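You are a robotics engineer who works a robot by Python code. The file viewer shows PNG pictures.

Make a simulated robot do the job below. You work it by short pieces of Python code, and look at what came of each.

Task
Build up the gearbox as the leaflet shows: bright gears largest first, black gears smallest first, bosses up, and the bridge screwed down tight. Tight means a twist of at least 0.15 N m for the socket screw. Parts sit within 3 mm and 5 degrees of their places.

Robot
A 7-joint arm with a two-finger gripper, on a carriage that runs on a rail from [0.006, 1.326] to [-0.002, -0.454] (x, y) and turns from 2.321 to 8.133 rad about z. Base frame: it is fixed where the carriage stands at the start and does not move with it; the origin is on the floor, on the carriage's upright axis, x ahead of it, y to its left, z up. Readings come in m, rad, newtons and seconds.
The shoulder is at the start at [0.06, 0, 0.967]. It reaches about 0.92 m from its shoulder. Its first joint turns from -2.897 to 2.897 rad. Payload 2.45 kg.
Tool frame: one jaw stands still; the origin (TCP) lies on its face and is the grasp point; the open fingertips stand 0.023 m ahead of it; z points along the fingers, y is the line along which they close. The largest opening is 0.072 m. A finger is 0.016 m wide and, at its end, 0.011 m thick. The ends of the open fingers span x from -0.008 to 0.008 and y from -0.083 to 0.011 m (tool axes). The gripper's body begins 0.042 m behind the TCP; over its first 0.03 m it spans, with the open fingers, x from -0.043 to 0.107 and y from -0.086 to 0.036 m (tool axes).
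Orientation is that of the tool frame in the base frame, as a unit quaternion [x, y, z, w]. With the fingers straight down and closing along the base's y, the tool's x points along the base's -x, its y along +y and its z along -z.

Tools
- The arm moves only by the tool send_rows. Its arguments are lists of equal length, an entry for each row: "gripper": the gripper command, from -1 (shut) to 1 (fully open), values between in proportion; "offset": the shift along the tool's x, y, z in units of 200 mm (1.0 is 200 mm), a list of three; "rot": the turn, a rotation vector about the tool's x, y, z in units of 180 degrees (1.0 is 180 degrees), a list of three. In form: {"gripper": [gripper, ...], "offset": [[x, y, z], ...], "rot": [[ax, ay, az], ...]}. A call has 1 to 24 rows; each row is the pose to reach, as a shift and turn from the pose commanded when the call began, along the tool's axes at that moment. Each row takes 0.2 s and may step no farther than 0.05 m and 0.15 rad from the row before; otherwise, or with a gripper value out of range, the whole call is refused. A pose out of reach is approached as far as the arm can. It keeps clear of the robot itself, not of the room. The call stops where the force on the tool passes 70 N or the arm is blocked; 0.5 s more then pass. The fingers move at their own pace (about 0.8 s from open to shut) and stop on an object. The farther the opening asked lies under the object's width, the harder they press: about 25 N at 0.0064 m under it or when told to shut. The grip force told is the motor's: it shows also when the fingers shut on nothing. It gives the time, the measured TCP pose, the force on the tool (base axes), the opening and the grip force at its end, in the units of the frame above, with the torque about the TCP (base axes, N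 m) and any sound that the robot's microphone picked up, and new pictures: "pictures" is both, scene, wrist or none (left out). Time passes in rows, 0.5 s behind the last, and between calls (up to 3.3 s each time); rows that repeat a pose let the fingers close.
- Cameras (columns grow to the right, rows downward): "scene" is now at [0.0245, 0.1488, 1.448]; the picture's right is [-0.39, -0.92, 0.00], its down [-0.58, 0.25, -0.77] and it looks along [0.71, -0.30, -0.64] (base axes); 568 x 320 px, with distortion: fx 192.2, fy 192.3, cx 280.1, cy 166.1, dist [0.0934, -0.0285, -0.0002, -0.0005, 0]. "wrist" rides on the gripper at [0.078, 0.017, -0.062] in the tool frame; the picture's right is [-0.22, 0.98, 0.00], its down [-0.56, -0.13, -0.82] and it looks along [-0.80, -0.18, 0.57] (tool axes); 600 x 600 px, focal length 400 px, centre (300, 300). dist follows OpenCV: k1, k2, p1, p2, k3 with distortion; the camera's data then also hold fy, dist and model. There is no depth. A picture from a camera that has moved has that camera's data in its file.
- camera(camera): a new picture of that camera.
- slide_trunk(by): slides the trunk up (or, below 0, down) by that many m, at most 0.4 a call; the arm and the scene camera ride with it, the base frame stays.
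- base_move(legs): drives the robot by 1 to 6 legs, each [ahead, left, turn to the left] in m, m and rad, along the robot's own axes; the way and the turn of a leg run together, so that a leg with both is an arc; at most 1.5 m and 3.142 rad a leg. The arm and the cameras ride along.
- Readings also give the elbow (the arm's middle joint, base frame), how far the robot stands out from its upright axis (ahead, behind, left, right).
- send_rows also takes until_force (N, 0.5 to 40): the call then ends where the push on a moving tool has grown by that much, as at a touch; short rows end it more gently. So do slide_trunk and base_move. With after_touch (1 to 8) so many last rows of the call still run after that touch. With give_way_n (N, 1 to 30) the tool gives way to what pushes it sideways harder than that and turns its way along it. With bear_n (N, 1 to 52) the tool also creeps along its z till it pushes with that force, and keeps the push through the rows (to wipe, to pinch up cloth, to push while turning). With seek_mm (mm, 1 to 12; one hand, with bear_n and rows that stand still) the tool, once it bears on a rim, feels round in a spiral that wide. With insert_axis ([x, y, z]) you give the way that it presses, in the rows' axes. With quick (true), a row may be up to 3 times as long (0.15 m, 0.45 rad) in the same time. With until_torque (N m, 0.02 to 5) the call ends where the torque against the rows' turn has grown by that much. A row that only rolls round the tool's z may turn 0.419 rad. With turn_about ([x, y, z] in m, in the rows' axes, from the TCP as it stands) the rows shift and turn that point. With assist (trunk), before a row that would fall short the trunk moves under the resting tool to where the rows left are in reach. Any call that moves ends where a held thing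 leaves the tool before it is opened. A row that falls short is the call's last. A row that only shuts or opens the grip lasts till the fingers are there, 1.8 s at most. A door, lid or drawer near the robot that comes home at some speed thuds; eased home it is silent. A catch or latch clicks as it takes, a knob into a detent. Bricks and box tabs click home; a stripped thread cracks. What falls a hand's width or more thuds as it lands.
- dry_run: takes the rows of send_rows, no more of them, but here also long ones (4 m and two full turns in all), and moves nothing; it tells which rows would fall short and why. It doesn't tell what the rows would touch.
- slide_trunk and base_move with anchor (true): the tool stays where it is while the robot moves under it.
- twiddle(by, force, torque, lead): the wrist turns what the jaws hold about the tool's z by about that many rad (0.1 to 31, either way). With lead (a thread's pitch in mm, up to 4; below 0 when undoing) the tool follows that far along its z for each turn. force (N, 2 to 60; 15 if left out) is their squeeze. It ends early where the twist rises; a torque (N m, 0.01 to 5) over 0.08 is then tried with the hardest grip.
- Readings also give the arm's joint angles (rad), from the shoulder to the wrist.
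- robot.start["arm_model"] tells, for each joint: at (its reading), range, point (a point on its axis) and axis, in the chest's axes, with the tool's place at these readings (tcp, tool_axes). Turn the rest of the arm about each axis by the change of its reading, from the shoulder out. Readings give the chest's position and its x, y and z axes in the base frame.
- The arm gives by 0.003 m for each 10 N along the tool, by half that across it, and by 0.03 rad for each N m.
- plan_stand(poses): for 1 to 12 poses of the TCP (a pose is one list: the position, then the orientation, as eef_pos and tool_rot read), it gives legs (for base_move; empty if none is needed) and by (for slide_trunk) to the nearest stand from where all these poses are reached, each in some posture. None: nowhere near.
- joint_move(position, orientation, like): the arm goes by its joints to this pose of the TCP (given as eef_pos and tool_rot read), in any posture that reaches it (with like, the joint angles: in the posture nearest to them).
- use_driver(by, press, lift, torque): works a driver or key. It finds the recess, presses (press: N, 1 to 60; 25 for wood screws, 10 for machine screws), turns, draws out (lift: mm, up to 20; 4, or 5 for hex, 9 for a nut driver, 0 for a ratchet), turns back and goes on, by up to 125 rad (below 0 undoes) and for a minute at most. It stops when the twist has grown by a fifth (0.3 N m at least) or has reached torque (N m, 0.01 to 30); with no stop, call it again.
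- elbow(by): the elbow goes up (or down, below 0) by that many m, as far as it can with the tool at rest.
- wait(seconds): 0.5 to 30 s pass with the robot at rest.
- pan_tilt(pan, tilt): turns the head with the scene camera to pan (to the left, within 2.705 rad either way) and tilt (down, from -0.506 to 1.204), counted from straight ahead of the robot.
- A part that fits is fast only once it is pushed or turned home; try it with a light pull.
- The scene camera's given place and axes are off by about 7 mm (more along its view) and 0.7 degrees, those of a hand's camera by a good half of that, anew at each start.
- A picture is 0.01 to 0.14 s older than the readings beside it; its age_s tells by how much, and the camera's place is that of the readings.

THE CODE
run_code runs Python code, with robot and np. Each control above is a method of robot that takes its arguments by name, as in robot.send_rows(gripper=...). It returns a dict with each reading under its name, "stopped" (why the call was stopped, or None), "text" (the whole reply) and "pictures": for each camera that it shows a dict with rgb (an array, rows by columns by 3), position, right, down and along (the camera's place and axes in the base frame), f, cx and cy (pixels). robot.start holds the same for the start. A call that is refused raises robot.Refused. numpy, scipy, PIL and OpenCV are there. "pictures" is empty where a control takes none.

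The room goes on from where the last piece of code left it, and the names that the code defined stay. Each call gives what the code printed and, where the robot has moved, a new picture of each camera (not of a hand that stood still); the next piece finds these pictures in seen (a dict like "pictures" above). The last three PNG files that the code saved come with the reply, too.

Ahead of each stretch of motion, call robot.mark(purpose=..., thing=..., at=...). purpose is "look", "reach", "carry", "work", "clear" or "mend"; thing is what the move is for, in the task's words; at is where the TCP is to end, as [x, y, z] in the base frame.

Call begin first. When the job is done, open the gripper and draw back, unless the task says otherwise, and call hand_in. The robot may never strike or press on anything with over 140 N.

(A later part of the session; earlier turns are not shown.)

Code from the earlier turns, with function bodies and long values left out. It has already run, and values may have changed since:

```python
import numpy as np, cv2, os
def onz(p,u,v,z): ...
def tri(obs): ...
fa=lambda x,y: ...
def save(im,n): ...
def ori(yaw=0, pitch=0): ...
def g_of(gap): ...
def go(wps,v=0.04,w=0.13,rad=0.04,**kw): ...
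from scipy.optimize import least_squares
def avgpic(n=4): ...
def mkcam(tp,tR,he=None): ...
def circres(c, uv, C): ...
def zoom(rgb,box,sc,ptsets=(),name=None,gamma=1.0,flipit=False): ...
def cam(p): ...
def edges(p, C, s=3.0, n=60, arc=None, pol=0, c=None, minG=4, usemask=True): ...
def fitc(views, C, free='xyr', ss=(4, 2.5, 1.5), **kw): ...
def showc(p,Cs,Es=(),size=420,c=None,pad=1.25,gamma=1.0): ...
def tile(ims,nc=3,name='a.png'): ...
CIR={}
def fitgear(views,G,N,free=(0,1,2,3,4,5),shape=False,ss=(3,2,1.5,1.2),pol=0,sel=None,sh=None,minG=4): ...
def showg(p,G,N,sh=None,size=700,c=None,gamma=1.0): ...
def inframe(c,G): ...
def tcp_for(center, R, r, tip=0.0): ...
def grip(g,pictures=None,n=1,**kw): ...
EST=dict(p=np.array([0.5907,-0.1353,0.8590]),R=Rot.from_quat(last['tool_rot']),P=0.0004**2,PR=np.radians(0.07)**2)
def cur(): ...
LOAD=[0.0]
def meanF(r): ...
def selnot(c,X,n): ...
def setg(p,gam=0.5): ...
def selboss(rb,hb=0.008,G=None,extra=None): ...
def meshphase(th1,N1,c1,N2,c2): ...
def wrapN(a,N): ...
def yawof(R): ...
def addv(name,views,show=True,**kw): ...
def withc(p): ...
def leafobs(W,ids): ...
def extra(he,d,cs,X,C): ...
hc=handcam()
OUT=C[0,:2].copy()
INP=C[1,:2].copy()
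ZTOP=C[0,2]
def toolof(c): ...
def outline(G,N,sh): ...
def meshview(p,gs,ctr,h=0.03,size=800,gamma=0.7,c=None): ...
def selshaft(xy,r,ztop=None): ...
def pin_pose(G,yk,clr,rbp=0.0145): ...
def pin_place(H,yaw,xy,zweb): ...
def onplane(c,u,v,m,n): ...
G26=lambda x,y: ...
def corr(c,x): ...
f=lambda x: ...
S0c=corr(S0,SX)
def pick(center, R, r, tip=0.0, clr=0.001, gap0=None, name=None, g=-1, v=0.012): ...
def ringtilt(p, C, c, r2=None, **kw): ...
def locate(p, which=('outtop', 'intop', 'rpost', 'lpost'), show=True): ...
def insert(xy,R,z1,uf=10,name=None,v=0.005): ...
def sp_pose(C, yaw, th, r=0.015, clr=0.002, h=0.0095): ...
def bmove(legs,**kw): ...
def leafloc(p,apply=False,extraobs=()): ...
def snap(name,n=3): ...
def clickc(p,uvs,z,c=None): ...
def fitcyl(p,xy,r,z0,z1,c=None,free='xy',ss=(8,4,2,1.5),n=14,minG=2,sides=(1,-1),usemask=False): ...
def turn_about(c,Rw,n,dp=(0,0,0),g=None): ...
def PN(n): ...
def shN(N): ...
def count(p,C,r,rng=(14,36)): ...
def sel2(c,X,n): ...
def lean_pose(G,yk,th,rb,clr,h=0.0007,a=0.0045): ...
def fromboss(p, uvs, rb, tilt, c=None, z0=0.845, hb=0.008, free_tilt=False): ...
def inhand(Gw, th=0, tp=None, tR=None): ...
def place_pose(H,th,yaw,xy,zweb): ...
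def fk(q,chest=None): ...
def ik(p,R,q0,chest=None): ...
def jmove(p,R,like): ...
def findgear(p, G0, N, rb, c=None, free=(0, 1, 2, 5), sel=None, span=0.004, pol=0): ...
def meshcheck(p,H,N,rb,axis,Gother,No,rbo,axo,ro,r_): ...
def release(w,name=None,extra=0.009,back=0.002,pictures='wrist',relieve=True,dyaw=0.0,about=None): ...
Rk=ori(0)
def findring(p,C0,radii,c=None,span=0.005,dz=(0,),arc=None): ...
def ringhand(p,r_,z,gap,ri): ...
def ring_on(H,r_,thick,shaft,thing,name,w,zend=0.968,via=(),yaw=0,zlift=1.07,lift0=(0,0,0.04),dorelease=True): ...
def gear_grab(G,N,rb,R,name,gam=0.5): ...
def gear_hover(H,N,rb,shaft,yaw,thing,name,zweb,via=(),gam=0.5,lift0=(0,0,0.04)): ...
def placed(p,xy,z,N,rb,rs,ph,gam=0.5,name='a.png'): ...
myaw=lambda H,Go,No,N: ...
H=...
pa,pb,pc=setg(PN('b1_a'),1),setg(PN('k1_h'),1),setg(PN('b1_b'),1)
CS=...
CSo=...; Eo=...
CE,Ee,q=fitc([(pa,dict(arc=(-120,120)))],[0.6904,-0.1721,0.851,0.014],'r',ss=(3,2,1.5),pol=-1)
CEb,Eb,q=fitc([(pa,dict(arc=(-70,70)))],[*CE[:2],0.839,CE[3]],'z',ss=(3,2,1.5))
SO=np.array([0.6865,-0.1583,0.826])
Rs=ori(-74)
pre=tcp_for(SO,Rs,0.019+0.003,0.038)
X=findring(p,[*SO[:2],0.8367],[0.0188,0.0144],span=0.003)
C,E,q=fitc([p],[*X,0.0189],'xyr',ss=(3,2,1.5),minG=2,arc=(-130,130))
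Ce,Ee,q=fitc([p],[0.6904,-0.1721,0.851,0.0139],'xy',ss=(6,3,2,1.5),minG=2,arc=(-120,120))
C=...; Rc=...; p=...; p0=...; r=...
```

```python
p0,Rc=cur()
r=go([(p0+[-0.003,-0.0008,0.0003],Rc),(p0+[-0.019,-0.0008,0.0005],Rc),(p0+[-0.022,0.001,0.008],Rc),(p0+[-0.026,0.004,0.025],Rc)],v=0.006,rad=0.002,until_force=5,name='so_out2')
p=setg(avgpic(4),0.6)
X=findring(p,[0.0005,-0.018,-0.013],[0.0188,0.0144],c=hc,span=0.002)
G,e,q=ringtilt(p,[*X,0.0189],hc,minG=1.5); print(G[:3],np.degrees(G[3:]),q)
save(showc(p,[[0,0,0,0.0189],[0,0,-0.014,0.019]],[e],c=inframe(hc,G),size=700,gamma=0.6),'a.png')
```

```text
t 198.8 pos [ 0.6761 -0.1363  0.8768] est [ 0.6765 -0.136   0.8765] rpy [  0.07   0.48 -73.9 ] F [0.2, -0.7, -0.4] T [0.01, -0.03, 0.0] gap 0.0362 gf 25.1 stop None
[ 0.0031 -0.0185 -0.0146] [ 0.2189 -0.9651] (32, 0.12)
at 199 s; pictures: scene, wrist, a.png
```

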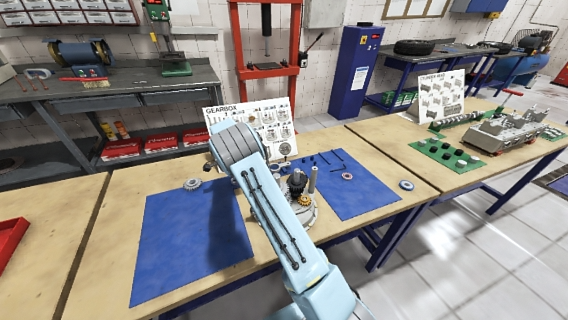

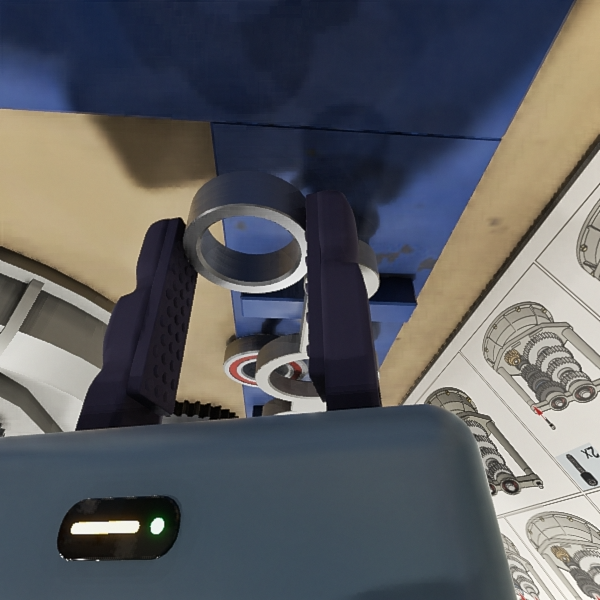

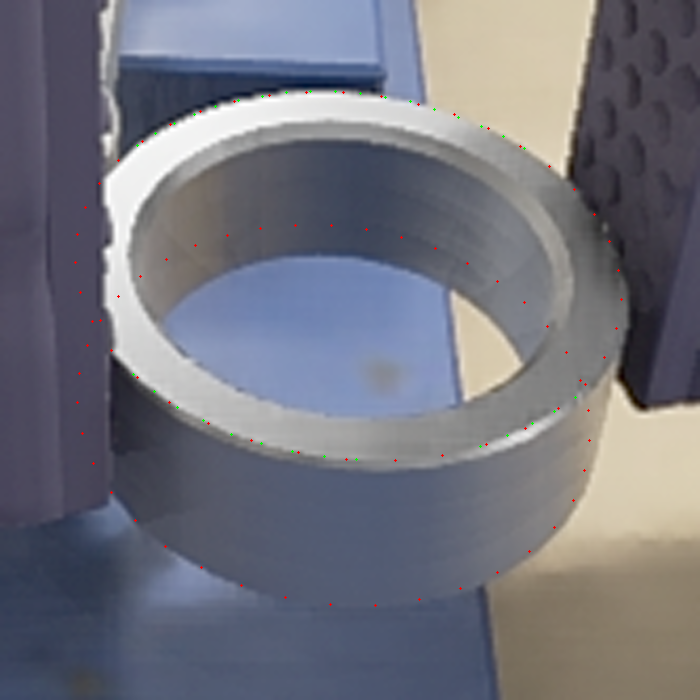

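```python
def multiring(p,G0,spec,c,free=(0,1,2,3,4),ss=(3,2,1.5)):
    # spec: list of (dz,r,arc,pol,free_r)
    G=np.array(G0,float); R_=np.array([s_[1] for s_ in spec]); fr=[i for i,s_ in enumerate(spec) if s_[4]]; free=list(free)
    for s_ in ss:
        E=[edges(p,[0,0,sp[0],R_[i]],s=s_,c=inframe(c,G),arc=sp[2],pol=sp[3],minG=1.5,n=40) for i,sp in enumerate(spec)]
        def f(x):
            H_=G.copy();H_[free]=x[:len(free)]; r_=R_.copy(); r_[fr]=x[len(free):]; cg=inframe(c,H_)
            return np.concatenate([circres(cg,e,[0,0,sp[0],r_[i]]) for i,(sp,e) in enumerate(zip(spec,E)) if len(e)])
        sol=least_squares(f,np.r_[G[free],R_[fr]],loss='cauchy',f_scale=0.4,x_scale='jac'); G[free]=sol.x[:len(free)]; R_[fr]=sol.x[len(free):]
    print('multi',G[:3],np.degrees(G[3:5]).round(2),R_,len(sol.fun),np.median(abs(sol.fun)).round(2))
    return G,R_,showc(p,[[0,0,sp[0],R_[i]] for i,sp in enumerate(spec)],E,c=inframe(c,G),size=600,gamma=0.6)
spec=[(0,0.0187,(100,260),0,True),(0,0.0151,(-80,80),0,True),(-0.001,0.0143,(120,240),0,False),(-0.013,0.0143,(140,220),0,False),(-0.0135,0.019,(-70,70),0,True)]
G,R_,im1=multiring(p,[0.002,-0.0182,-0.014,0,0],spec,hc)
pg=setg(PN('so_g'),0.5)
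G0,R0_,im2=multiring(pg,[0.0,-0.0184,-0.0135,0,0],[(0,0.0151,(-80,80),0,True),(0,0.0186,(-80,80),0,True),(-0.0135,0.019,(-70,70),0,True)],hc,free=(0,1))
tile([im1,im2],2)
```

```text
multi [ 0.0021 -0.0182 -0.0138] [-0.46 -0.73] [0.019  0.015  0.0143 0.0143 0.019 ] 173 0.12
multi [ 0.0004 -0.0185 -0.0135] [0. 0.] [0.0151 0.0194 0.0191] 89 0.18
at 199 s; pictures: a.png
```

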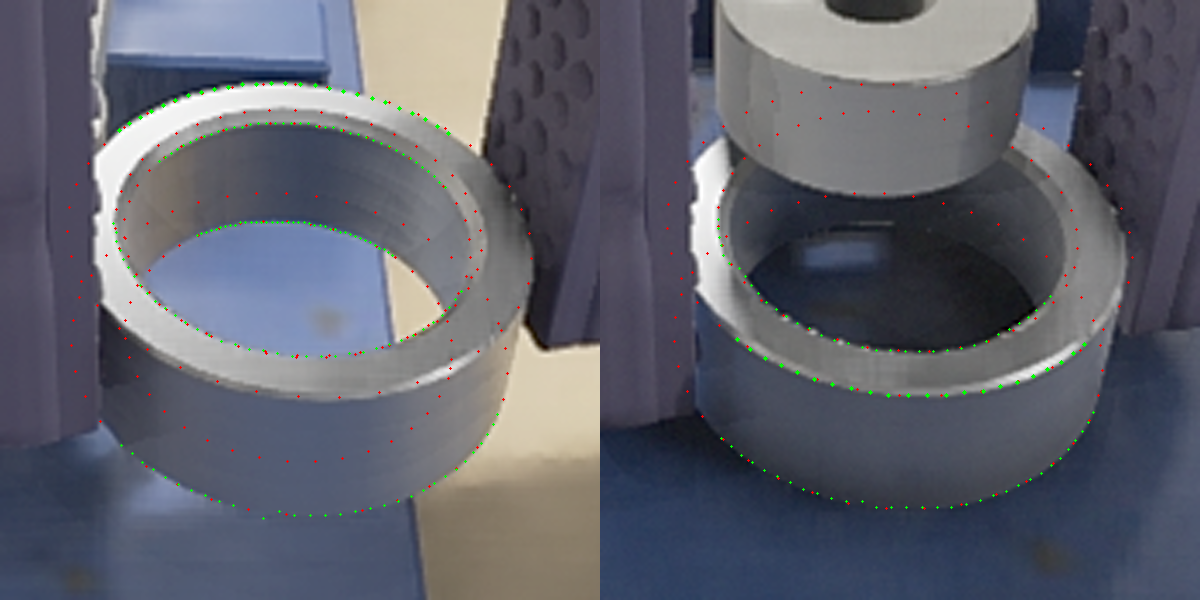

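```python
r=ring_on(np.array([0.0021,-0.0182,-0.0138]),0.0187,0.014,'out','steel spacer for the OUTPUT shaft','so',0.0375,zend=0.9837,lift0=(-0.01,0,0.04),via=[((0.59,-0.18,1.06),ori(-35))])
```

```text
t 201.8 pos [ 0.4655 -0.236   1.0413] est [ 0.4649 -0.2367  1.0408] rpy [-0.11 -0.11  0.  ] F [0.0, 0.1, 0.1] T [0.01, 0.0, 0.02] gap 0.0362 gf 25.4 stop None
[-0.08, 0.183, -0.143, 1.943, -0.298, 1.196, -0.401]
ring in hand [ 0.0023 -0.0183 -0.0139] [-0.1746 -0.4211] (35, 0.11)
intop xy@z [-0.5  0.9] xyz [-0.2  0.4 -0.4] (55, 0.12)
lpost xy@z [-0.1  1.6] xyz [ 2.6  3.5 -4.1] (58, 0.11)
t 204.7 pos [ 0.4674 -0.2396  0.9845] est [ 0.4661 -0.2382  0.984 ] rpy [0.11 0.11 0.11] F [3.6, -1.2, 0.6] T [-0.02, -0.07, 0.03] gap 0.0362 gf 24.6 stop None
   | mean force: [3.11, -0.68, 0.08]
t 206.2 pos [ 0.4653 -0.2372  0.9839] est [ 0.4662 -0.2365  0.984 ] rpy [0.23 0.23 0.  ] F [-0.2, 0.5, -0.3] T [-0.02, 0.02, 0.03] gap 0.0462 gf 0.1 stop None
at 206 s; pictures: scene, wrist, b.png
```

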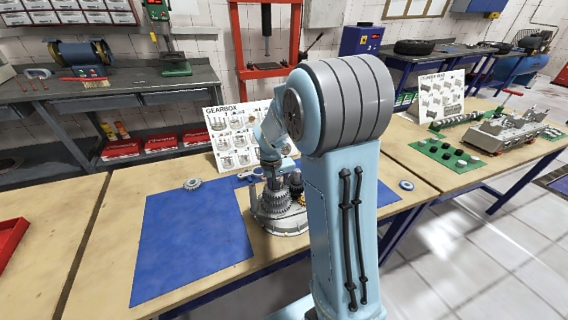

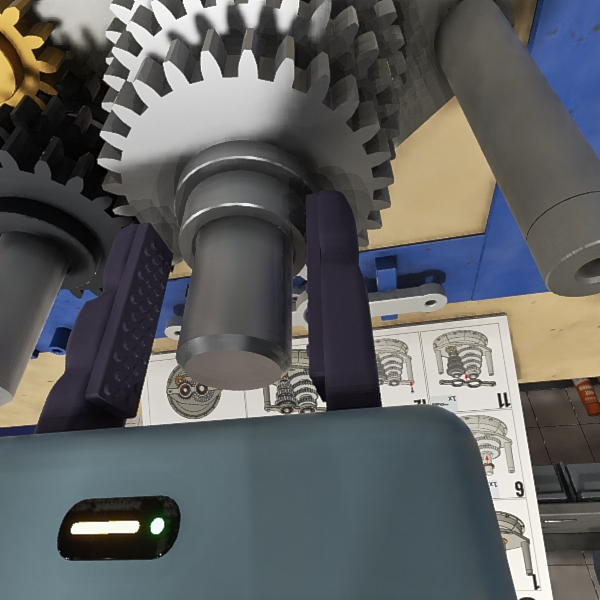

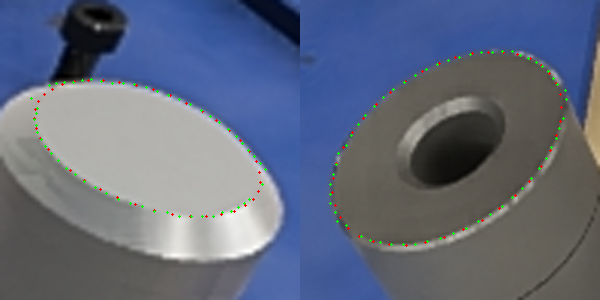

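```python
pk=setg(PN('k3_pre'),0.8); X=onz(cam(pk),22,234,0.8338); print(X)
BI=np.r_[X[:2],0.8225]; pre=tcp_for(BI,Rk,0.028+0.004,0.04)
robot.mark(purpose='reach',thing='blue ring for the INPUT shaft',at=tcp_for(BI,Rk,0.028).tolist())
p0,Rc=cur()
wps=[(np.r_[p0[:2],1.075],Rc,g_of(0.048)),((0.41,-0.62,1.05),Rk,g_of(0.065)),(pre+[0,0,0.05],Rk,g_of(0.07)),(pre,Rk,g_of(0.07))]
r=go(wps,v=0.044,rad=0.033,name='bi_pre'); print(r['joint angles'])
p=setg(avgpic(3),0.8)
X=findring(p,[*BI[:2],0.8335],[0.028,0.0218,0.0113])
C,E,q=fitc([p],[*X,0.028],'xyr',ss=(3,2,1.5),minG=2); print(C,q)
Ci,Ei,q=fitc([p],[*C[:3],0.0113],'xyr',ss=(3,2,1.5),minG=2); print(Ci,q)
save(showc(p,[C,Ci],E+Ei,size=600,gamma=0.7),'a.png')
```

```text
[ 0.3736 -0.8376  0.8338]
t 210.5 pos [ 0.3727 -0.8051  0.8855] est [ 0.3726 -0.8052  0.8852] rpy [ 0.    0.   -0.23] F [-0.2, 1.1, -0.3] T [0.01, 0.01, 0.0] gap 0.0703 gf 0.0 stop None
[0.942, 0.976, -0.311, 1.058, -0.101, 1.353, -1.614]
[ 0.3763 -0.8405  0.8335  0.0278] (60, 0.16)
[ 0.3759 -0.8403  0.8335  0.0111] (60, 0.12)
at 210 s; pictures: scene, wrist, a.png
```

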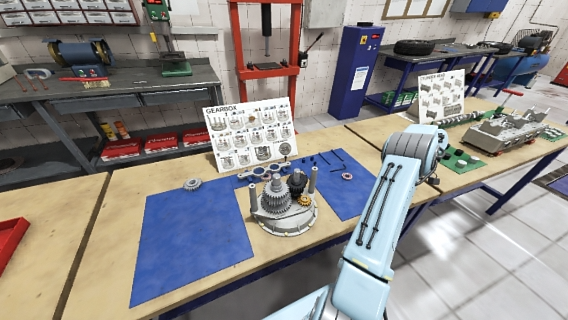

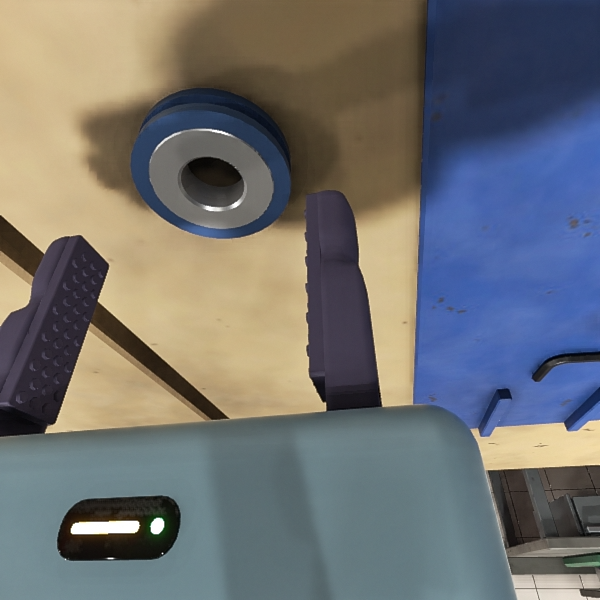

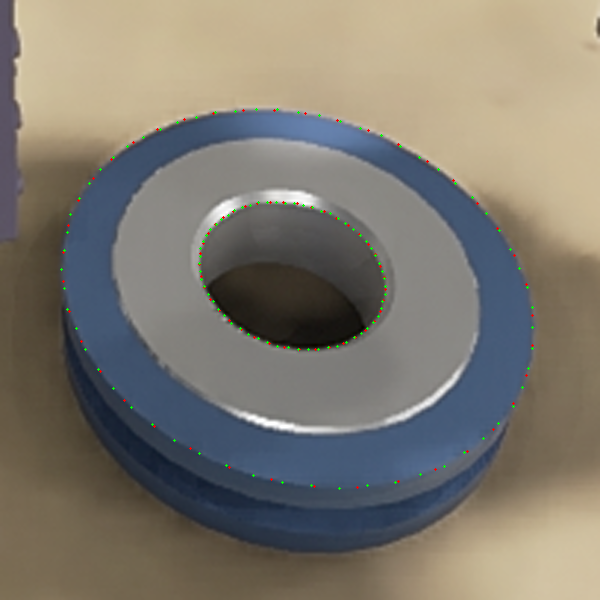

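```python
r=pick([C[0]+0.0005,C[1]-0.0002,0.8215],Rk,0.028,name='bi_g')
p=setg(avgpic(3),0.7); C,C2=ringhand(p,0.028,0.833-EST['true'][2],r['finger_gap'],0.0218)
if abs(C2[0])<0.002 and abs(C2[2]-C[2])<0.001:
    LOAD[0]=1.8; H=(C[:3]+C2[:3])/2
    r=ring_on(H,0.028,0.0135,'in','blue ring for the INPUT shaft','bi',0.055,zend=0.9688-H[2]+0.0003,lift0=(0,0.01,0.05),via=[((0.42,-0.56,1.065),ori(0))])
```

```text
t 212.2 pos [ 0.3777 -0.8122  0.8456] est [ 0.3771 -0.8119  0.8455] rpy [ 0.   -0.11 -0.23] F [0.2, 0.4, -0.3] T [-0.01, -0.02, 0.0] gap 0.0652 gf 0.1 stop None
t 213.3 pos [ 0.3777 -0.8123  0.8458] est [ 0.377  -0.812   0.8456] rpy [ 0.11  0.   -0.23] F [0.0, 0.2, -0.1] T [-0.01, 0.0, 0.05] gap 0.051 gf 24.4 stop None
   | mean force: [-0.03, -0.12, 0.1]
at z [-0.001  -0.0255 -0.0126  0.0277] (35, 0.11) | known r [-0.0003 -0.0259 -0.0133  0.028 ] | by gap [-0.0008 -0.0256 -0.0128] 0.027828606993462235
t 217.1 pos [ 0.4654 -0.3076  1.0383] est [ 0.4657 -0.3079  1.0384] rpy [0.   0.   0.34] F [0.0, -1.0, -1.4] T [0.04, -0.04, 0.0] gap 0.051 gf 25.1 stop None
[0.026, 0.209, -0.223, 1.916, -0.272, 1.197, -0.604]
ring in hand [-0.     -0.026  -0.0135] [-0.0623 -0.229 ] (34, 0.12)
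outtop xy@z [-1.   0.3] xyz [-0.2  0.7 -1. ] (56, 0.11)
rpost xy@z [-0.8  1.2] xyz [-1.3  2.   0.8] (48, 0.1)
t 220.1 pos [ 0.4681 -0.3084  0.9819] est [ 0.4674 -0.3085  0.9822] rpy [ 0.   -0.11  0.  ] F [2.3, -0.8, -1.2] T [-0.03, -0.07, 0.06] gap 0.051 gf 24.6 stop None
   | mean force: [3.11, 0.02, -0.93]
t 221.6 pos [ 0.467  -0.3079  0.983 ] est [ 0.4676 -0.3071  0.9825] rpy [ 0.12 -0.11 -0.46] F [0.1, 0.3, 0.0] T [-0.01, -0.02, 0.01] gap 0.064 gf 0.1 stop None
at 222 s; pictures: scene, wrist, a.png, b.png
```

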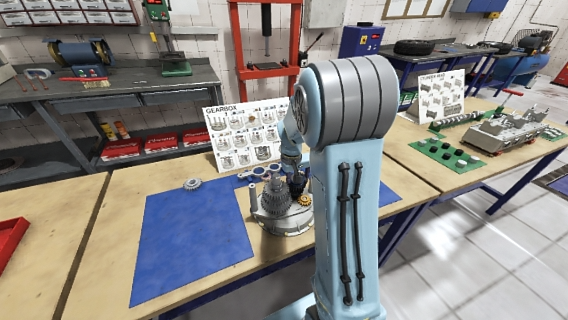

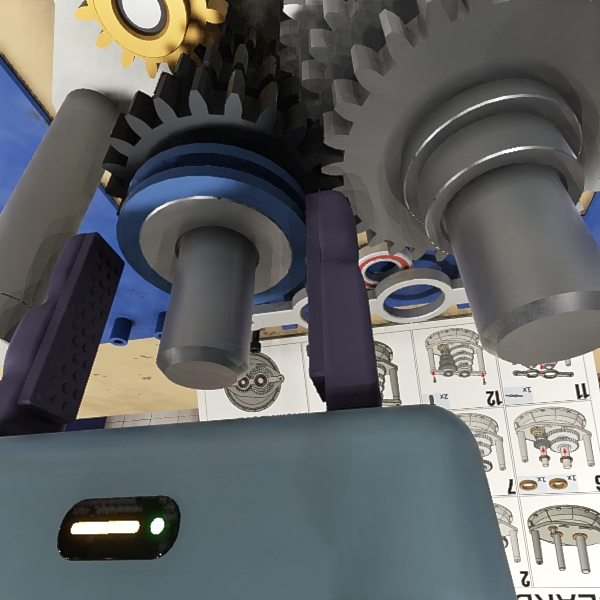

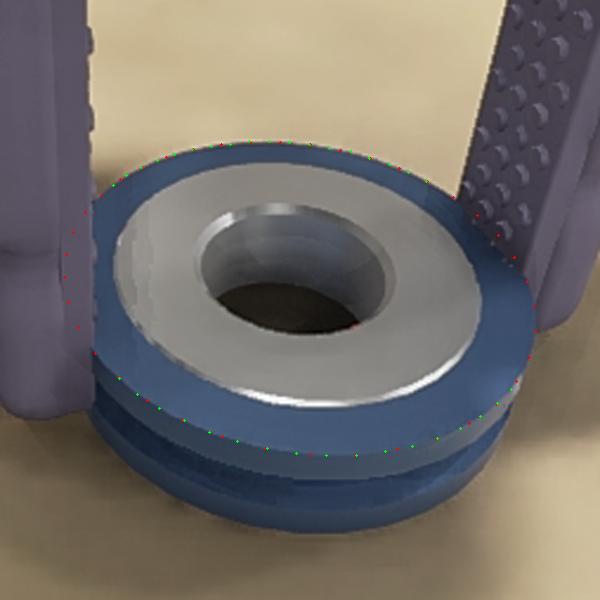

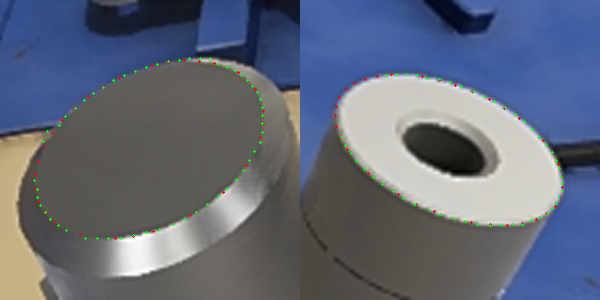

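```python
p=setg(avgpic(2),0.8)
print(fitc([p],[*INP,0.9688,0.028],'xyz',ss=(3,2,1.5),arc=(-100,100),minG=2)[::2],fitc([p],[*OUT,0.969,0.019],'xyz',ss=(3,2,1.5),arc=(-100,100),minG=2)[::2])
pa=setg(PN('b1_rel'),0.5); pb=setg(PN('k2_h'),0.5)
G=findgear(pa,np.r_[0.590,-0.4195,0.832,0,0,0],29,0.02,free=(0,1,2,3,4,5),span=0.003)
GK4,_,D,q=fitgear([pa,pb],G,29,sh=shN(29),ss=(4,3,2,1.5),sel=selboss(0.02),minG=1.5); print(GK4,np.degrees(GK4[3:]),q)
tile([showg(q_,GK4,29,shN(29),gamma=0.5,size=450) for q_ in(pa,pb,PN('wi_pre'))],3)
```

```text
(array([ 0.4679, -0.3346,  0.9681,  0.028 ]), (40, 0.13)) (array([ 0.4684, -0.2565,  0.9681,  0.019 ]), (60, 0.16))
gear 29 [ 0.5901 -0.4175  0.8334] [-0.92  1.25  9.39] (190, 0.32) score 4.9
[ 0.5909 -0.4192  0.8321 -0.0136  0.0168  0.1661] [-0.777   0.9621  9.5173] (357, 0.45)
at 222 s; pictures: a.png
```

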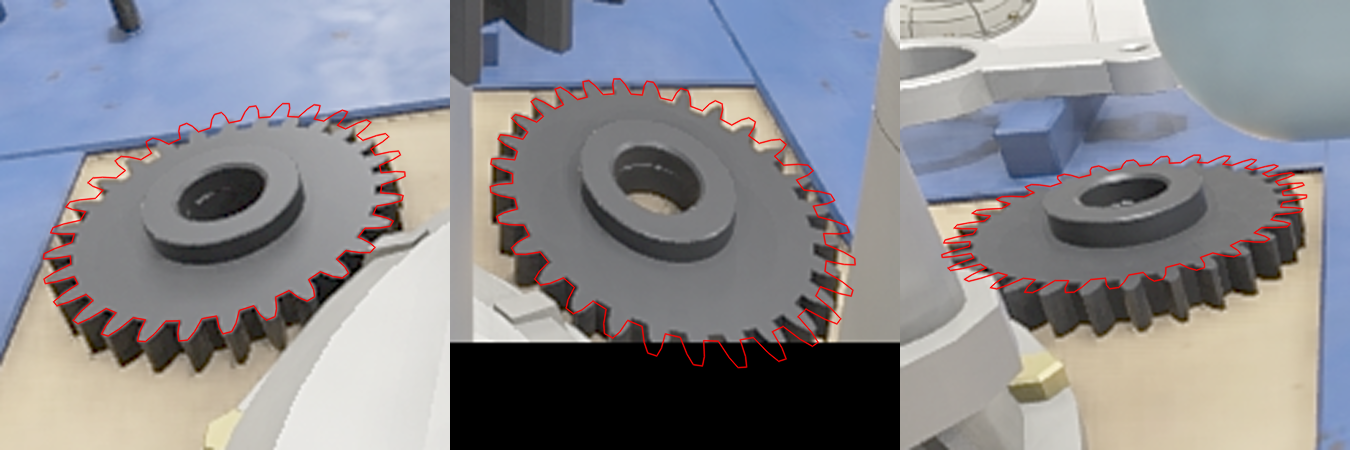

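```python
K4=np.array([0.5915,-0.4175,0.832]); Rs=ori(-90); pre=tcp_for(K4,Rs,0.02+0.004,0.035)
robot.mark(purpose='reach',thing='largest black gear',at=tcp_for(K4,Rs,0.02).tolist())
p0,Rc=cur()
r=go([(np.r_[p0[:2],1.07],Rc,g_of(0.06)),((0.60,-0.40,1.06),ori(-85),g_of(0.054)),(pre+[0,0,0.08],Rs,g_of(0.054)),(pre,Rs,g_of(0.054))],v=0.04,rad=0.03,name='k4_pre'); print(r['joint angles'])
p=setg(avgpic(5),0.5)
X=findring(p,[*K4[:2],0.840],[0.0198,0.0113]); print(X)
ims=[];GS={}
for N in (27,28,29):
    GS[N]=findgear(p,np.r_[X[:2],0.832,0,0,0],N,0.02,span=0.001); ims.append(showg(p,GS[N],N,shN(N),gamma=0.5,size=500))
tile(ims,3)
```

```text
t 226.1 pos [ 0.6159 -0.4174  0.8891] est [ 0.6162 -0.4181  0.8895] rpy [ -0.24   0.24 -89.76] F [0.2, 0.7, 0.7] T [-0.03, -0.03, -0.02] gap 0.0547 gf 0.1 stop None
[0.058, 0.819, -0.49, 1.445, 0.11, 1.157, 0.602]
[ 0.593  -0.4165  0.84  ]
gear 27 [ 0.5942 -0.4171  0.8322] [0.   0.   9.32] (123, 0.6) score 4.14
gear 28 [ 0.592  -0.417   0.8312] [0.   0.   8.02] (196, 0.23) score 5.99
gear 29 [ 0.5937 -0.416   0.8315] [0.   0.   2.49] (146, 0.45) score 4.57
at 226 s; pictures: scene, wrist, a.png
```

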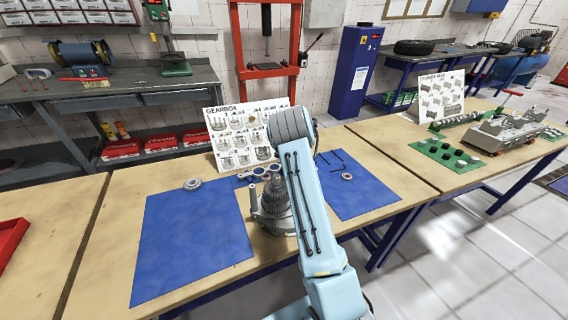

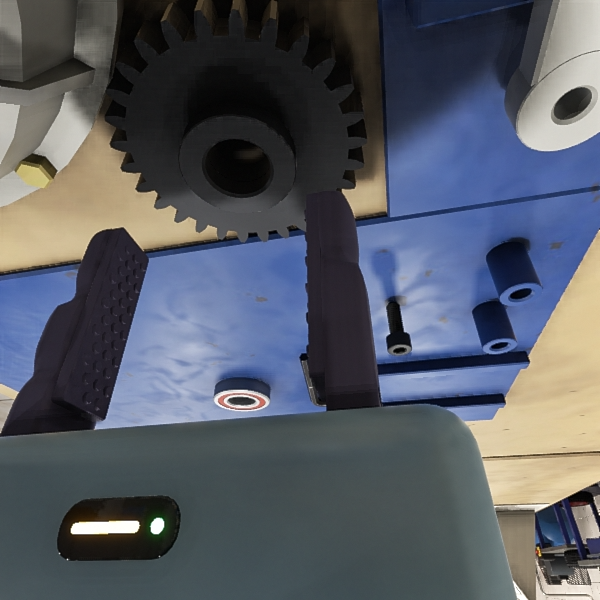

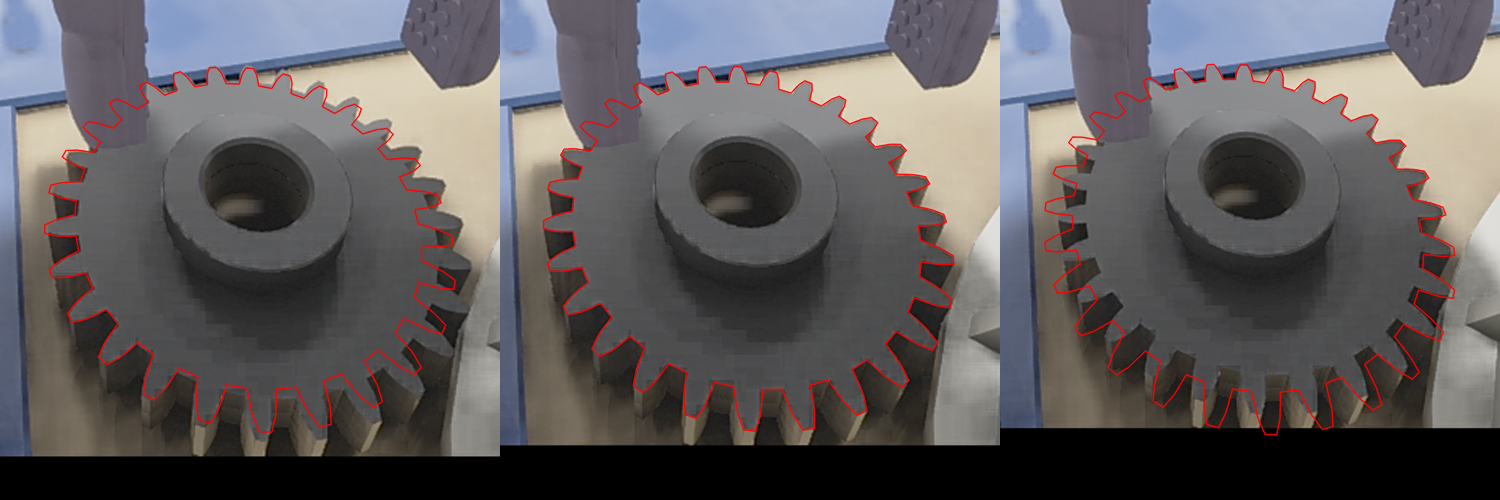

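```python
H,ok=gear_grab(GS[28],28,0.02,Rs,'k4')
if ok:
    LOAD[0]=4.8; p0,_=cur()
    H,xy,ok=gear_hover(H,28,0.02,'in',0,'largest black gear','k4',0.981,lift0=(0.001,0,0.04),via=[((p0[0],p0[1],1.075),ori(-80))])
    if ok:
        tg,Rp=place_pose(H,0,0,xy,0.9808); r=insert(tg[:2],Rp,tg[2],name='k4_in',uf=10)
        if not r['stopped'] and np.linalg.norm(meanF(r)[:2])<6:
            robot.mark(purpose='clear',thing='largest black gear',at=[0.468,-0.314,1.06])
            r=release(0.0395,'k4_rel'); GK4=placed(avgpic(5),INP,0.981,28,0.02,0.011,H[5],name='c.png')
```

```text
t 227.7 pos [ 0.6121 -0.4165  0.8568] est [ 0.6127 -0.4168  0.856 ] rpy [  0.    -0.49 -90.16] F [-0.3, 0.1, 0.5] T [0.03, 0.03, -0.03] gap 0.0491 gf 0.1 stop None
t 228.5 pos [ 0.6116 -0.4165  0.857 ] est [ 0.6125 -0.4166  0.8563] rpy [ -0.08  -0.57 -90.16] F [-1.3, 0.3, 0.3] T [-0.02, -0.15, 0.03] gap 0.0394 gf 24.8 stop None
   | mean force: [-0.58, 0.24, 0.21]
pred [ 0.0003 -0.0197 -0.0251] 98.13414716688102 hand [ 0.0006 -0.0197 -0.0252] [ 0.004   0.5477 98.0843] (161, 0.18)
t 232.7 pos [ 0.4677 -0.3155  1.0503] est [ 0.4673 -0.3154  1.0502] rpy [0.34 0.   0.  ] F [0.0, 0.0, -4.7] T [0.09, 0.02, 0.0] gap 0.0394 gf 25.0 stop None
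[0.063, 0.208, -0.201, 1.885, -0.291, 1.241, -0.625]
hand [ 0.0006 -0.0198 -0.0253] [ 0.0579  0.6361 98.0824] (159, 0.18)
outtop xy@z [0.1 0.3] xyz [0.1 0.3 0. ] (51, 0.16)
rpost xy@z [-0.3  0.1] xyz [-0.4  0.1  0. ] (55, 0.18)
t 235.1 pos [ 0.4677 -0.3154  1.0067] est [ 0.4672 -0.3151  1.006 ] rpy [-0.34 -0.34  0.  ] F [-0.4, -0.7, -1.7] T [0.13, 0.0, 0.02] gap 0.0394 gf 25.3 stop None
   | mean force: [-0.48, 0.06, -1.59]
t 236.3 pos [ 0.4682 -0.3127  1.0067] est [ 0.4676 -0.3133  1.0061] rpy [-0.23 -0.34  0.  ] F [0.0, -0.2, -0.1] T [0.01, 0.0, -0.02] gap 0.048 gf 0.1 stop None
placed 28 [ 0.4677 -0.3343  0.9818] 98.02 (128, 0.21)
at 236 s; pictures: scene, wrist, a.png, b.png, c.png
```

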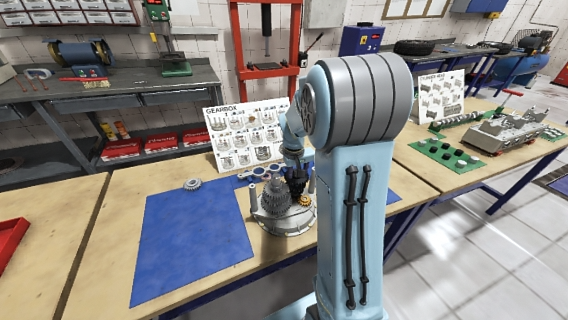

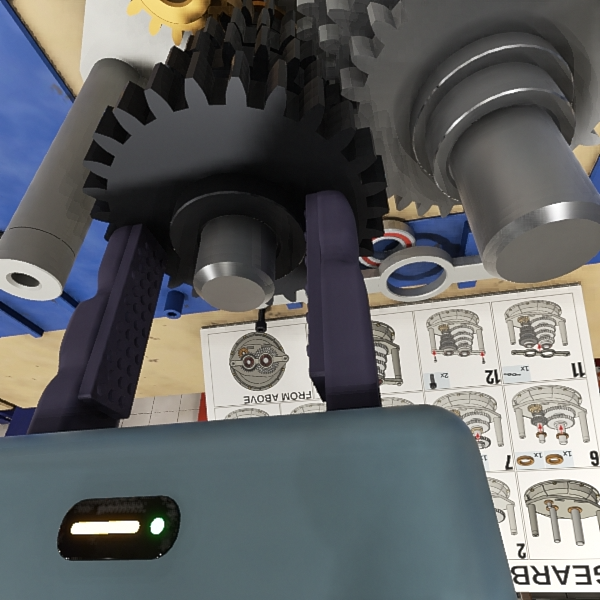

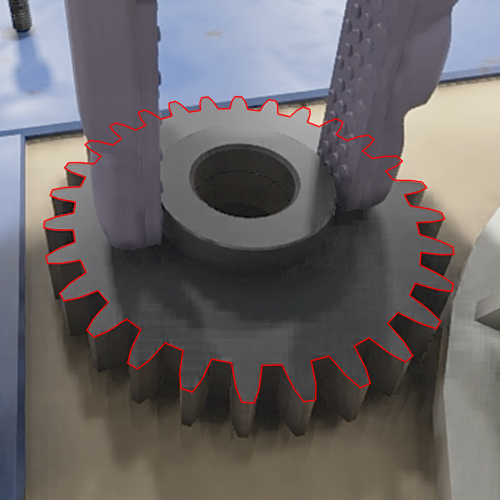

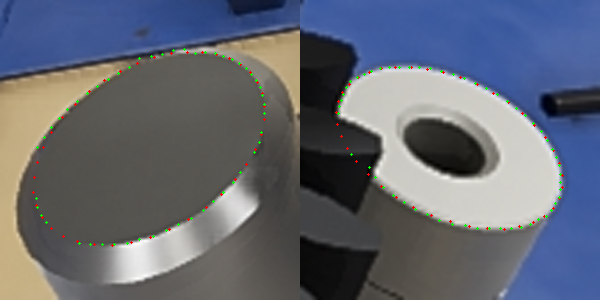

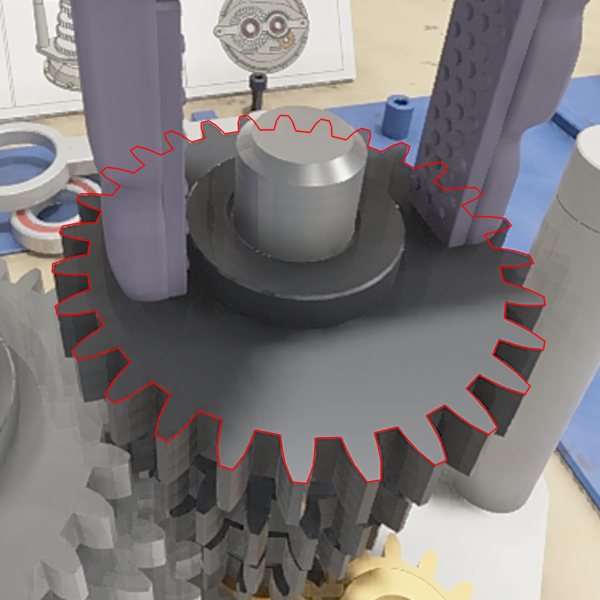

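```python
pa=setg(PN('k2_h'),0.8); pb=setg(PN('b2_h'),0.8); pc=setg(PN('wo_pre'),0.8)
X=tri([(cam(pa),577,171),(cam(pb),588,248),(S0c,*fa(361,446))]); print(X)
best=[]
for ty in (0,7):
    G=findgear(pa,np.r_[X[0][:2],0.836,0,np.radians(ty),0],24,0.023,free=(0,1,2,3,4,5),span=0.005); best.append(G)
tile([showg(q_,G,24,shN(24),gamma=0.8,size=450) for G in best for q_ in(pa,pb,pc)],3)
```

```text
(array([0.7369, 0.0266, 0.842 ]), [0.0053, 0.0066, 0.0017])
gear 24 [0.7317 0.0268 0.8383] [ 0.58 -0.15  4.58] (95, 0.17) score 3.82
gear 24 [0.7326 0.0219 0.8365] [-5.83  1.7  12.47] (95, 0.29) score 2.98
at 236 s; pictures: a.png
```

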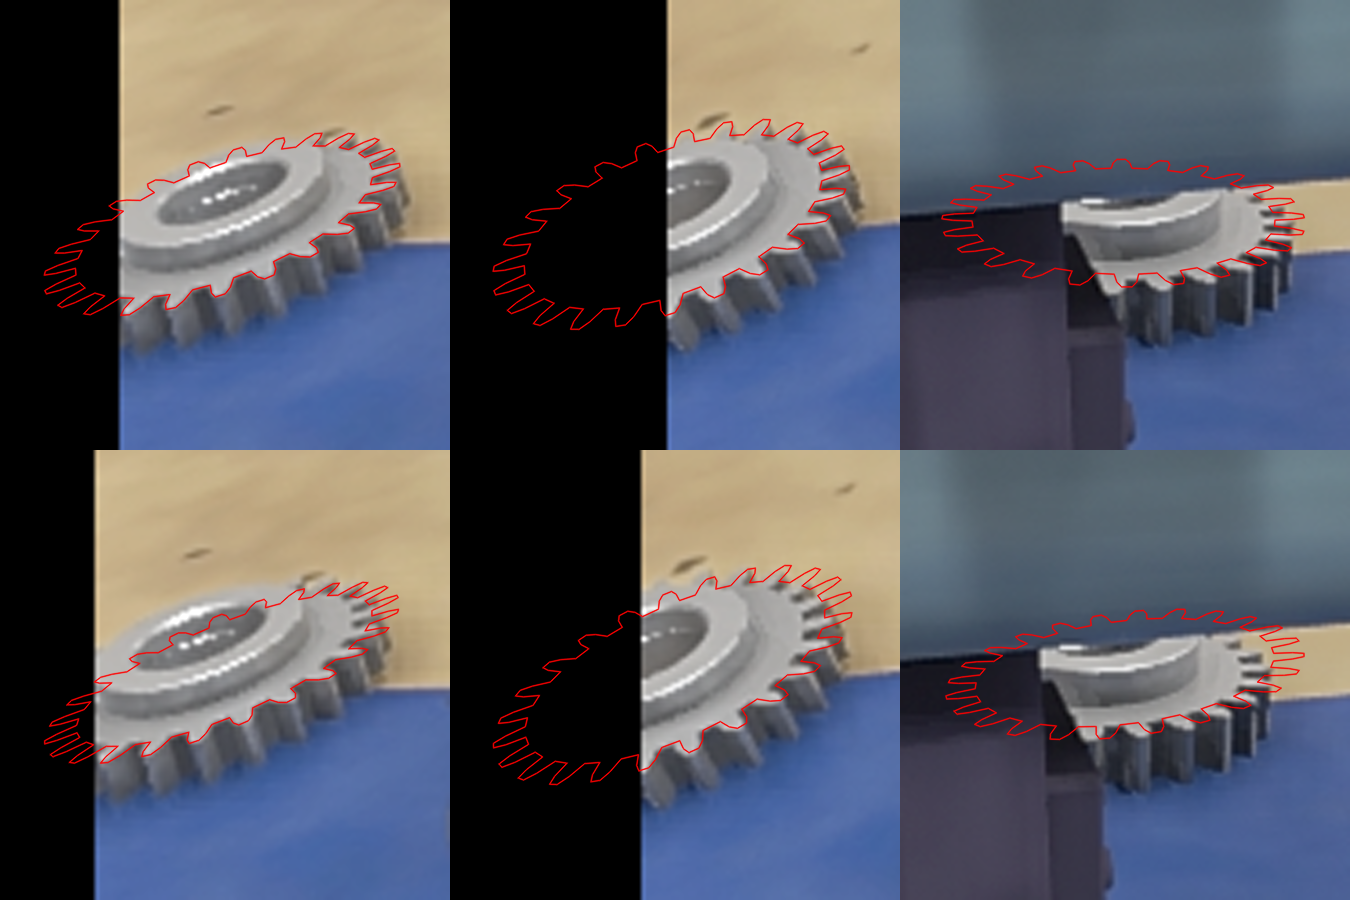

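```python
TH4=12; G0=np.array([0.735,0.029,0.8365,0,0,0]); tg,Rg=lean_pose(G0,18,TH4,0.023,0.004,a=0.006); pre=tg+[-0.004,0,0.035]
robot.mark(purpose='reach',thing='smallest bright gear',at=tg.tolist())
p0,Rc=cur()
wps=[(np.r_[p0[:2],1.07],Rc,g_of(0.05)),((0.60,-0.10,1.05),ori(12,10),g_of(0.058)),(pre+[-0.01,-0.003,0.04],Rg,g_of(0.06)),(pre,Rg,g_of(0.06))]
r=go(wps,v=0.042,rad=0.03,name='b4_pre'); print(r['joint angles'])
p=setg(avgpic(3),0.8)
G=findgear(p,G0,24,0.023,free=(0,1,2,3,4,5),span=0.005)
save(showg(p,G,24,shN(24),gamma=0.8,size=600),'a.png')
```

```text
t 240.0 pos [0.7199 0.0543 0.8971] est [0.7196 0.0542 0.8969] rpy [  0.13 -11.65  18.04] F [0.1, 0.2, 0.5] T [-0.02, 0.01, -0.02] gap 0.0601 gf 0.1 stop None
[-0.394, 1.002, -0.003, 0.939, -0.332, 1.169, -0.234]
gear 24 [0.7338 0.0293 0.8371] [-0.    0.16  3.99] (180, 0.19) score 5.71
at 240 s; pictures: scene, wrist, a.png
```

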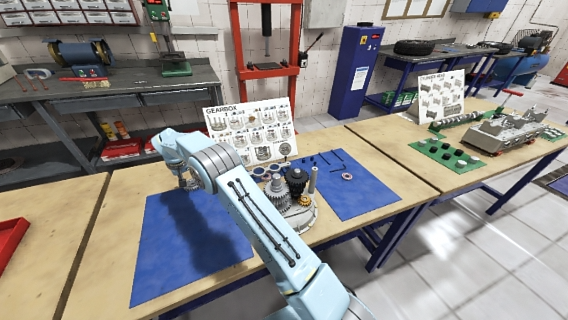

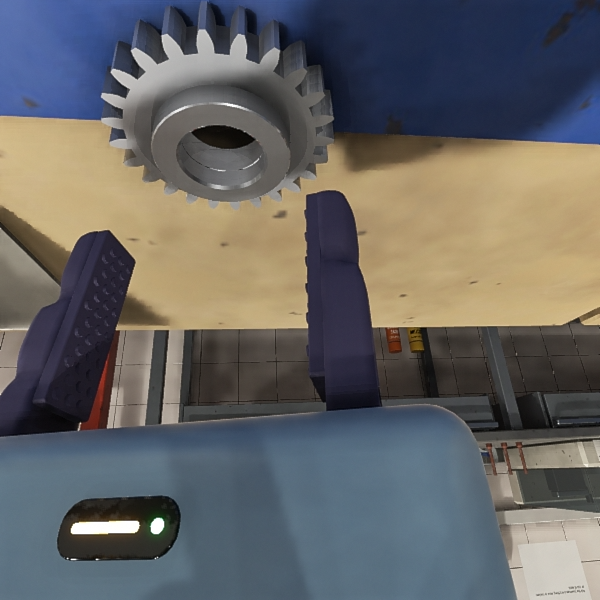

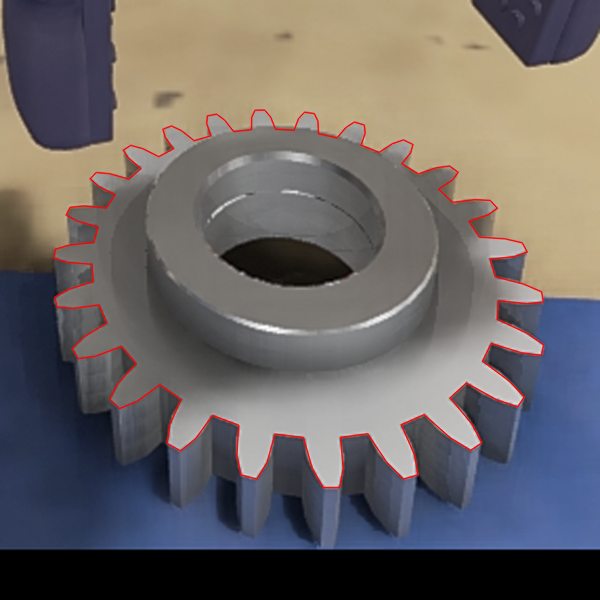

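```python
G[3:5]=0; tg,Rg=lean_pose(G,18,TH4,0.023,0.0008,h=0.0005,a=0.006)
r=go([(tg+Rg.apply([0,0.0012,0])+[0,0,0.014],Rg,g_of(0.057)),(tg,Rg,g_of(0.055))],v=0.012,rad=0.005,pictures=None)
if not r['stopped']: r=grip(-1,pictures='wrist',name='b4_g')
p=setg(avgpic(3),0.8); hp=mkcam(np.zeros(3),ori(0,TH4)); H0=inhand(G,TH4); H0[1]=-r['finger_gap']/2; print(H0)
H,_,D,q=fitgear([(p,hp)],H0,24,sh=shN(24),ss=(4,3,2,1.5),sel=selboss(0.023),minG=1.5); print(H,np.degrees(H[3:]),q)
save(showg(p,H,24,shN(24),c=hp,gamma=0.8,size=500),'a.png')
if np.linalg.norm(H[:3]-H0[:3])<0.002 and np.abs(H[3:5]).max()<0.02:
    LOAD[0]=3.5; H[3:5]=0; yaw=myaw(H,GK4,28,24); print('yaw',yaw)
    hv,Rp=place_pose(H,TH4,yaw,OUT,ZTOP+0.018)
    robot.mark(purpose='carry',thing='smallest bright gear',at=(hv-[0,0,0.044]).tolist()); p0,Rc=cur()
    r=go([(p0+[-0.008,-0.003,0.04],Rc),((0.58,-0.10,1.06),ori(8,TH4)),(hv+[0,0,0.02],Rp),(hv,Rp)],v=0.04,rad=0.035,name='b4_h')
    p=setg(avgpic(3),0.8)
    H2,_,D,q=fitgear([(p,hp)],H,24,sh=shN(24),ss=(4,3,2,1.5),sel=selboss(0.023),minG=1.5); print(H2,np.degrees(H2[3:]),q)
    offs=locate(p,('intop','lpost'))
```

```text
t 241.5 pos [0.7226 0.0491 0.864 ] est [0.7231 0.0503 0.8632] rpy [ -0.16 -12.07  17.96] F [0.2, 0.6, 0.6] T [0.0, -0.03, -0.03] gap 0.0553 gf 0.0 stop None
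t 242.5 pos [0.7227 0.049  0.864 ] est [0.723  0.0501 0.8632] rpy [ -0.16 -12.07  17.96] F [0.2, 0.1, -0.1] T [0.01, 0.01, -0.01] gap 0.0444 gf 25.2 stop None
   | mean force: [0.08, -0.1, -0.04]
[ 0.0038 -0.0222 -0.0262  0.002   0.0008 -0.2436]
[ 0.0034 -0.022  -0.0268  0.0051  0.0007 -0.2426] [  0.2915   0.041  -13.8999] (91, 0.2)
yaw -3.345661358411891
t 245.8 pos [ 0.4652 -0.2352  1.0512] est [ 0.4649 -0.2349  1.051 ] rpy [  0.37 -12.05  -3.5 ] F [-0.3, -0.3, -2.9] T [0.07, 0.02, 0.0] gap 0.0444 gf 25.0 stop None
[ 0.0035 -0.022  -0.0269  0.0057  0.0008 -0.243 ] [  0.3263   0.0475 -13.9202] (90, 0.24)
intop xy@z [ 0.1 -0.3] xyz [ 0.8 -1.1 -0.6] (54, 0.12)
lpost xy@z [0.4 1. ] xyz [-0.7  0.5  1.2] (59, 0.13)
at 246 s; pictures: scene, wrist, a.png, b.png
```

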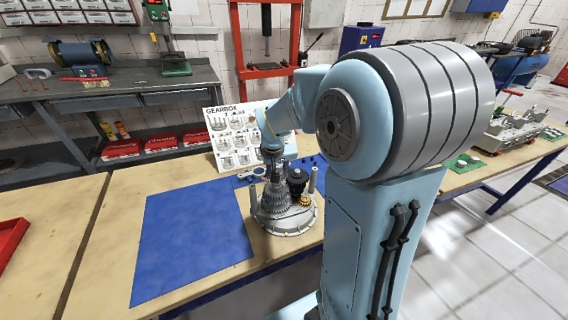

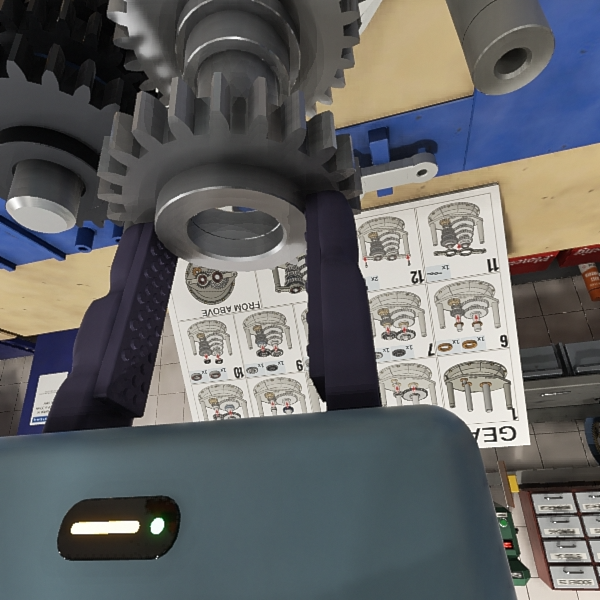

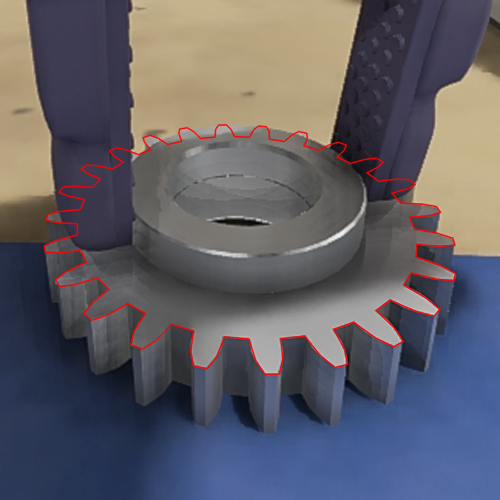

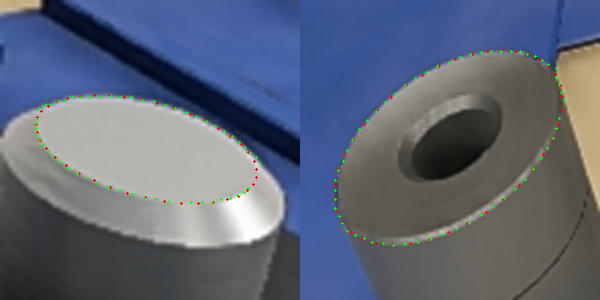

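```python
H2[3:5]=0; yaw=myaw(H2,GK4,28,24); tg,Rp=place_pose(H2,TH4,yaw,OUT+[0.0002,0.0],0.9814)
r=insert(tg[:2],Rp,tg[2],name='b4_in',uf=10)
if not r['stopped'] and np.linalg.norm(meanF(r)[:2])<6:
    robot.mark(purpose='clear',thing='smallest bright gear',at=[0.465,-0.233,1.06])
    r=release(0.045,'b4_rel'); GB4=placed(avgpic(3),OUT,0.981,24,0.023,0.014,H2[5]+np.radians(yaw),gam=0.8)
```

```text
t 248.1 pos [ 0.467  -0.2348  1.0098] est [ 0.4664 -0.2348  1.0085] rpy [ -0.22 -11.84  -3.43] F [-0.8, -0.2, -2.0] T [0.04, -0.03, 0.02] gap 0.044 gf 24.7 stop None
   | mean force: [-0.74, 0.65, -2.08]
t 249.3 pos [ 0.4673 -0.2341  1.0068] est [ 0.4667 -0.2333  1.008 ] rpy [ -0.22 -11.84  -3.43] F [-0.1, 0.1, 0.0] T [-0.01, 0.02, -0.03] gap 0.0538 gf 0.0 stop None
placed 24 [ 0.4683 -0.2568  0.9821] -18.05 (86, 0.25)
at 249 s; pictures: scene, wrist, a.png
```

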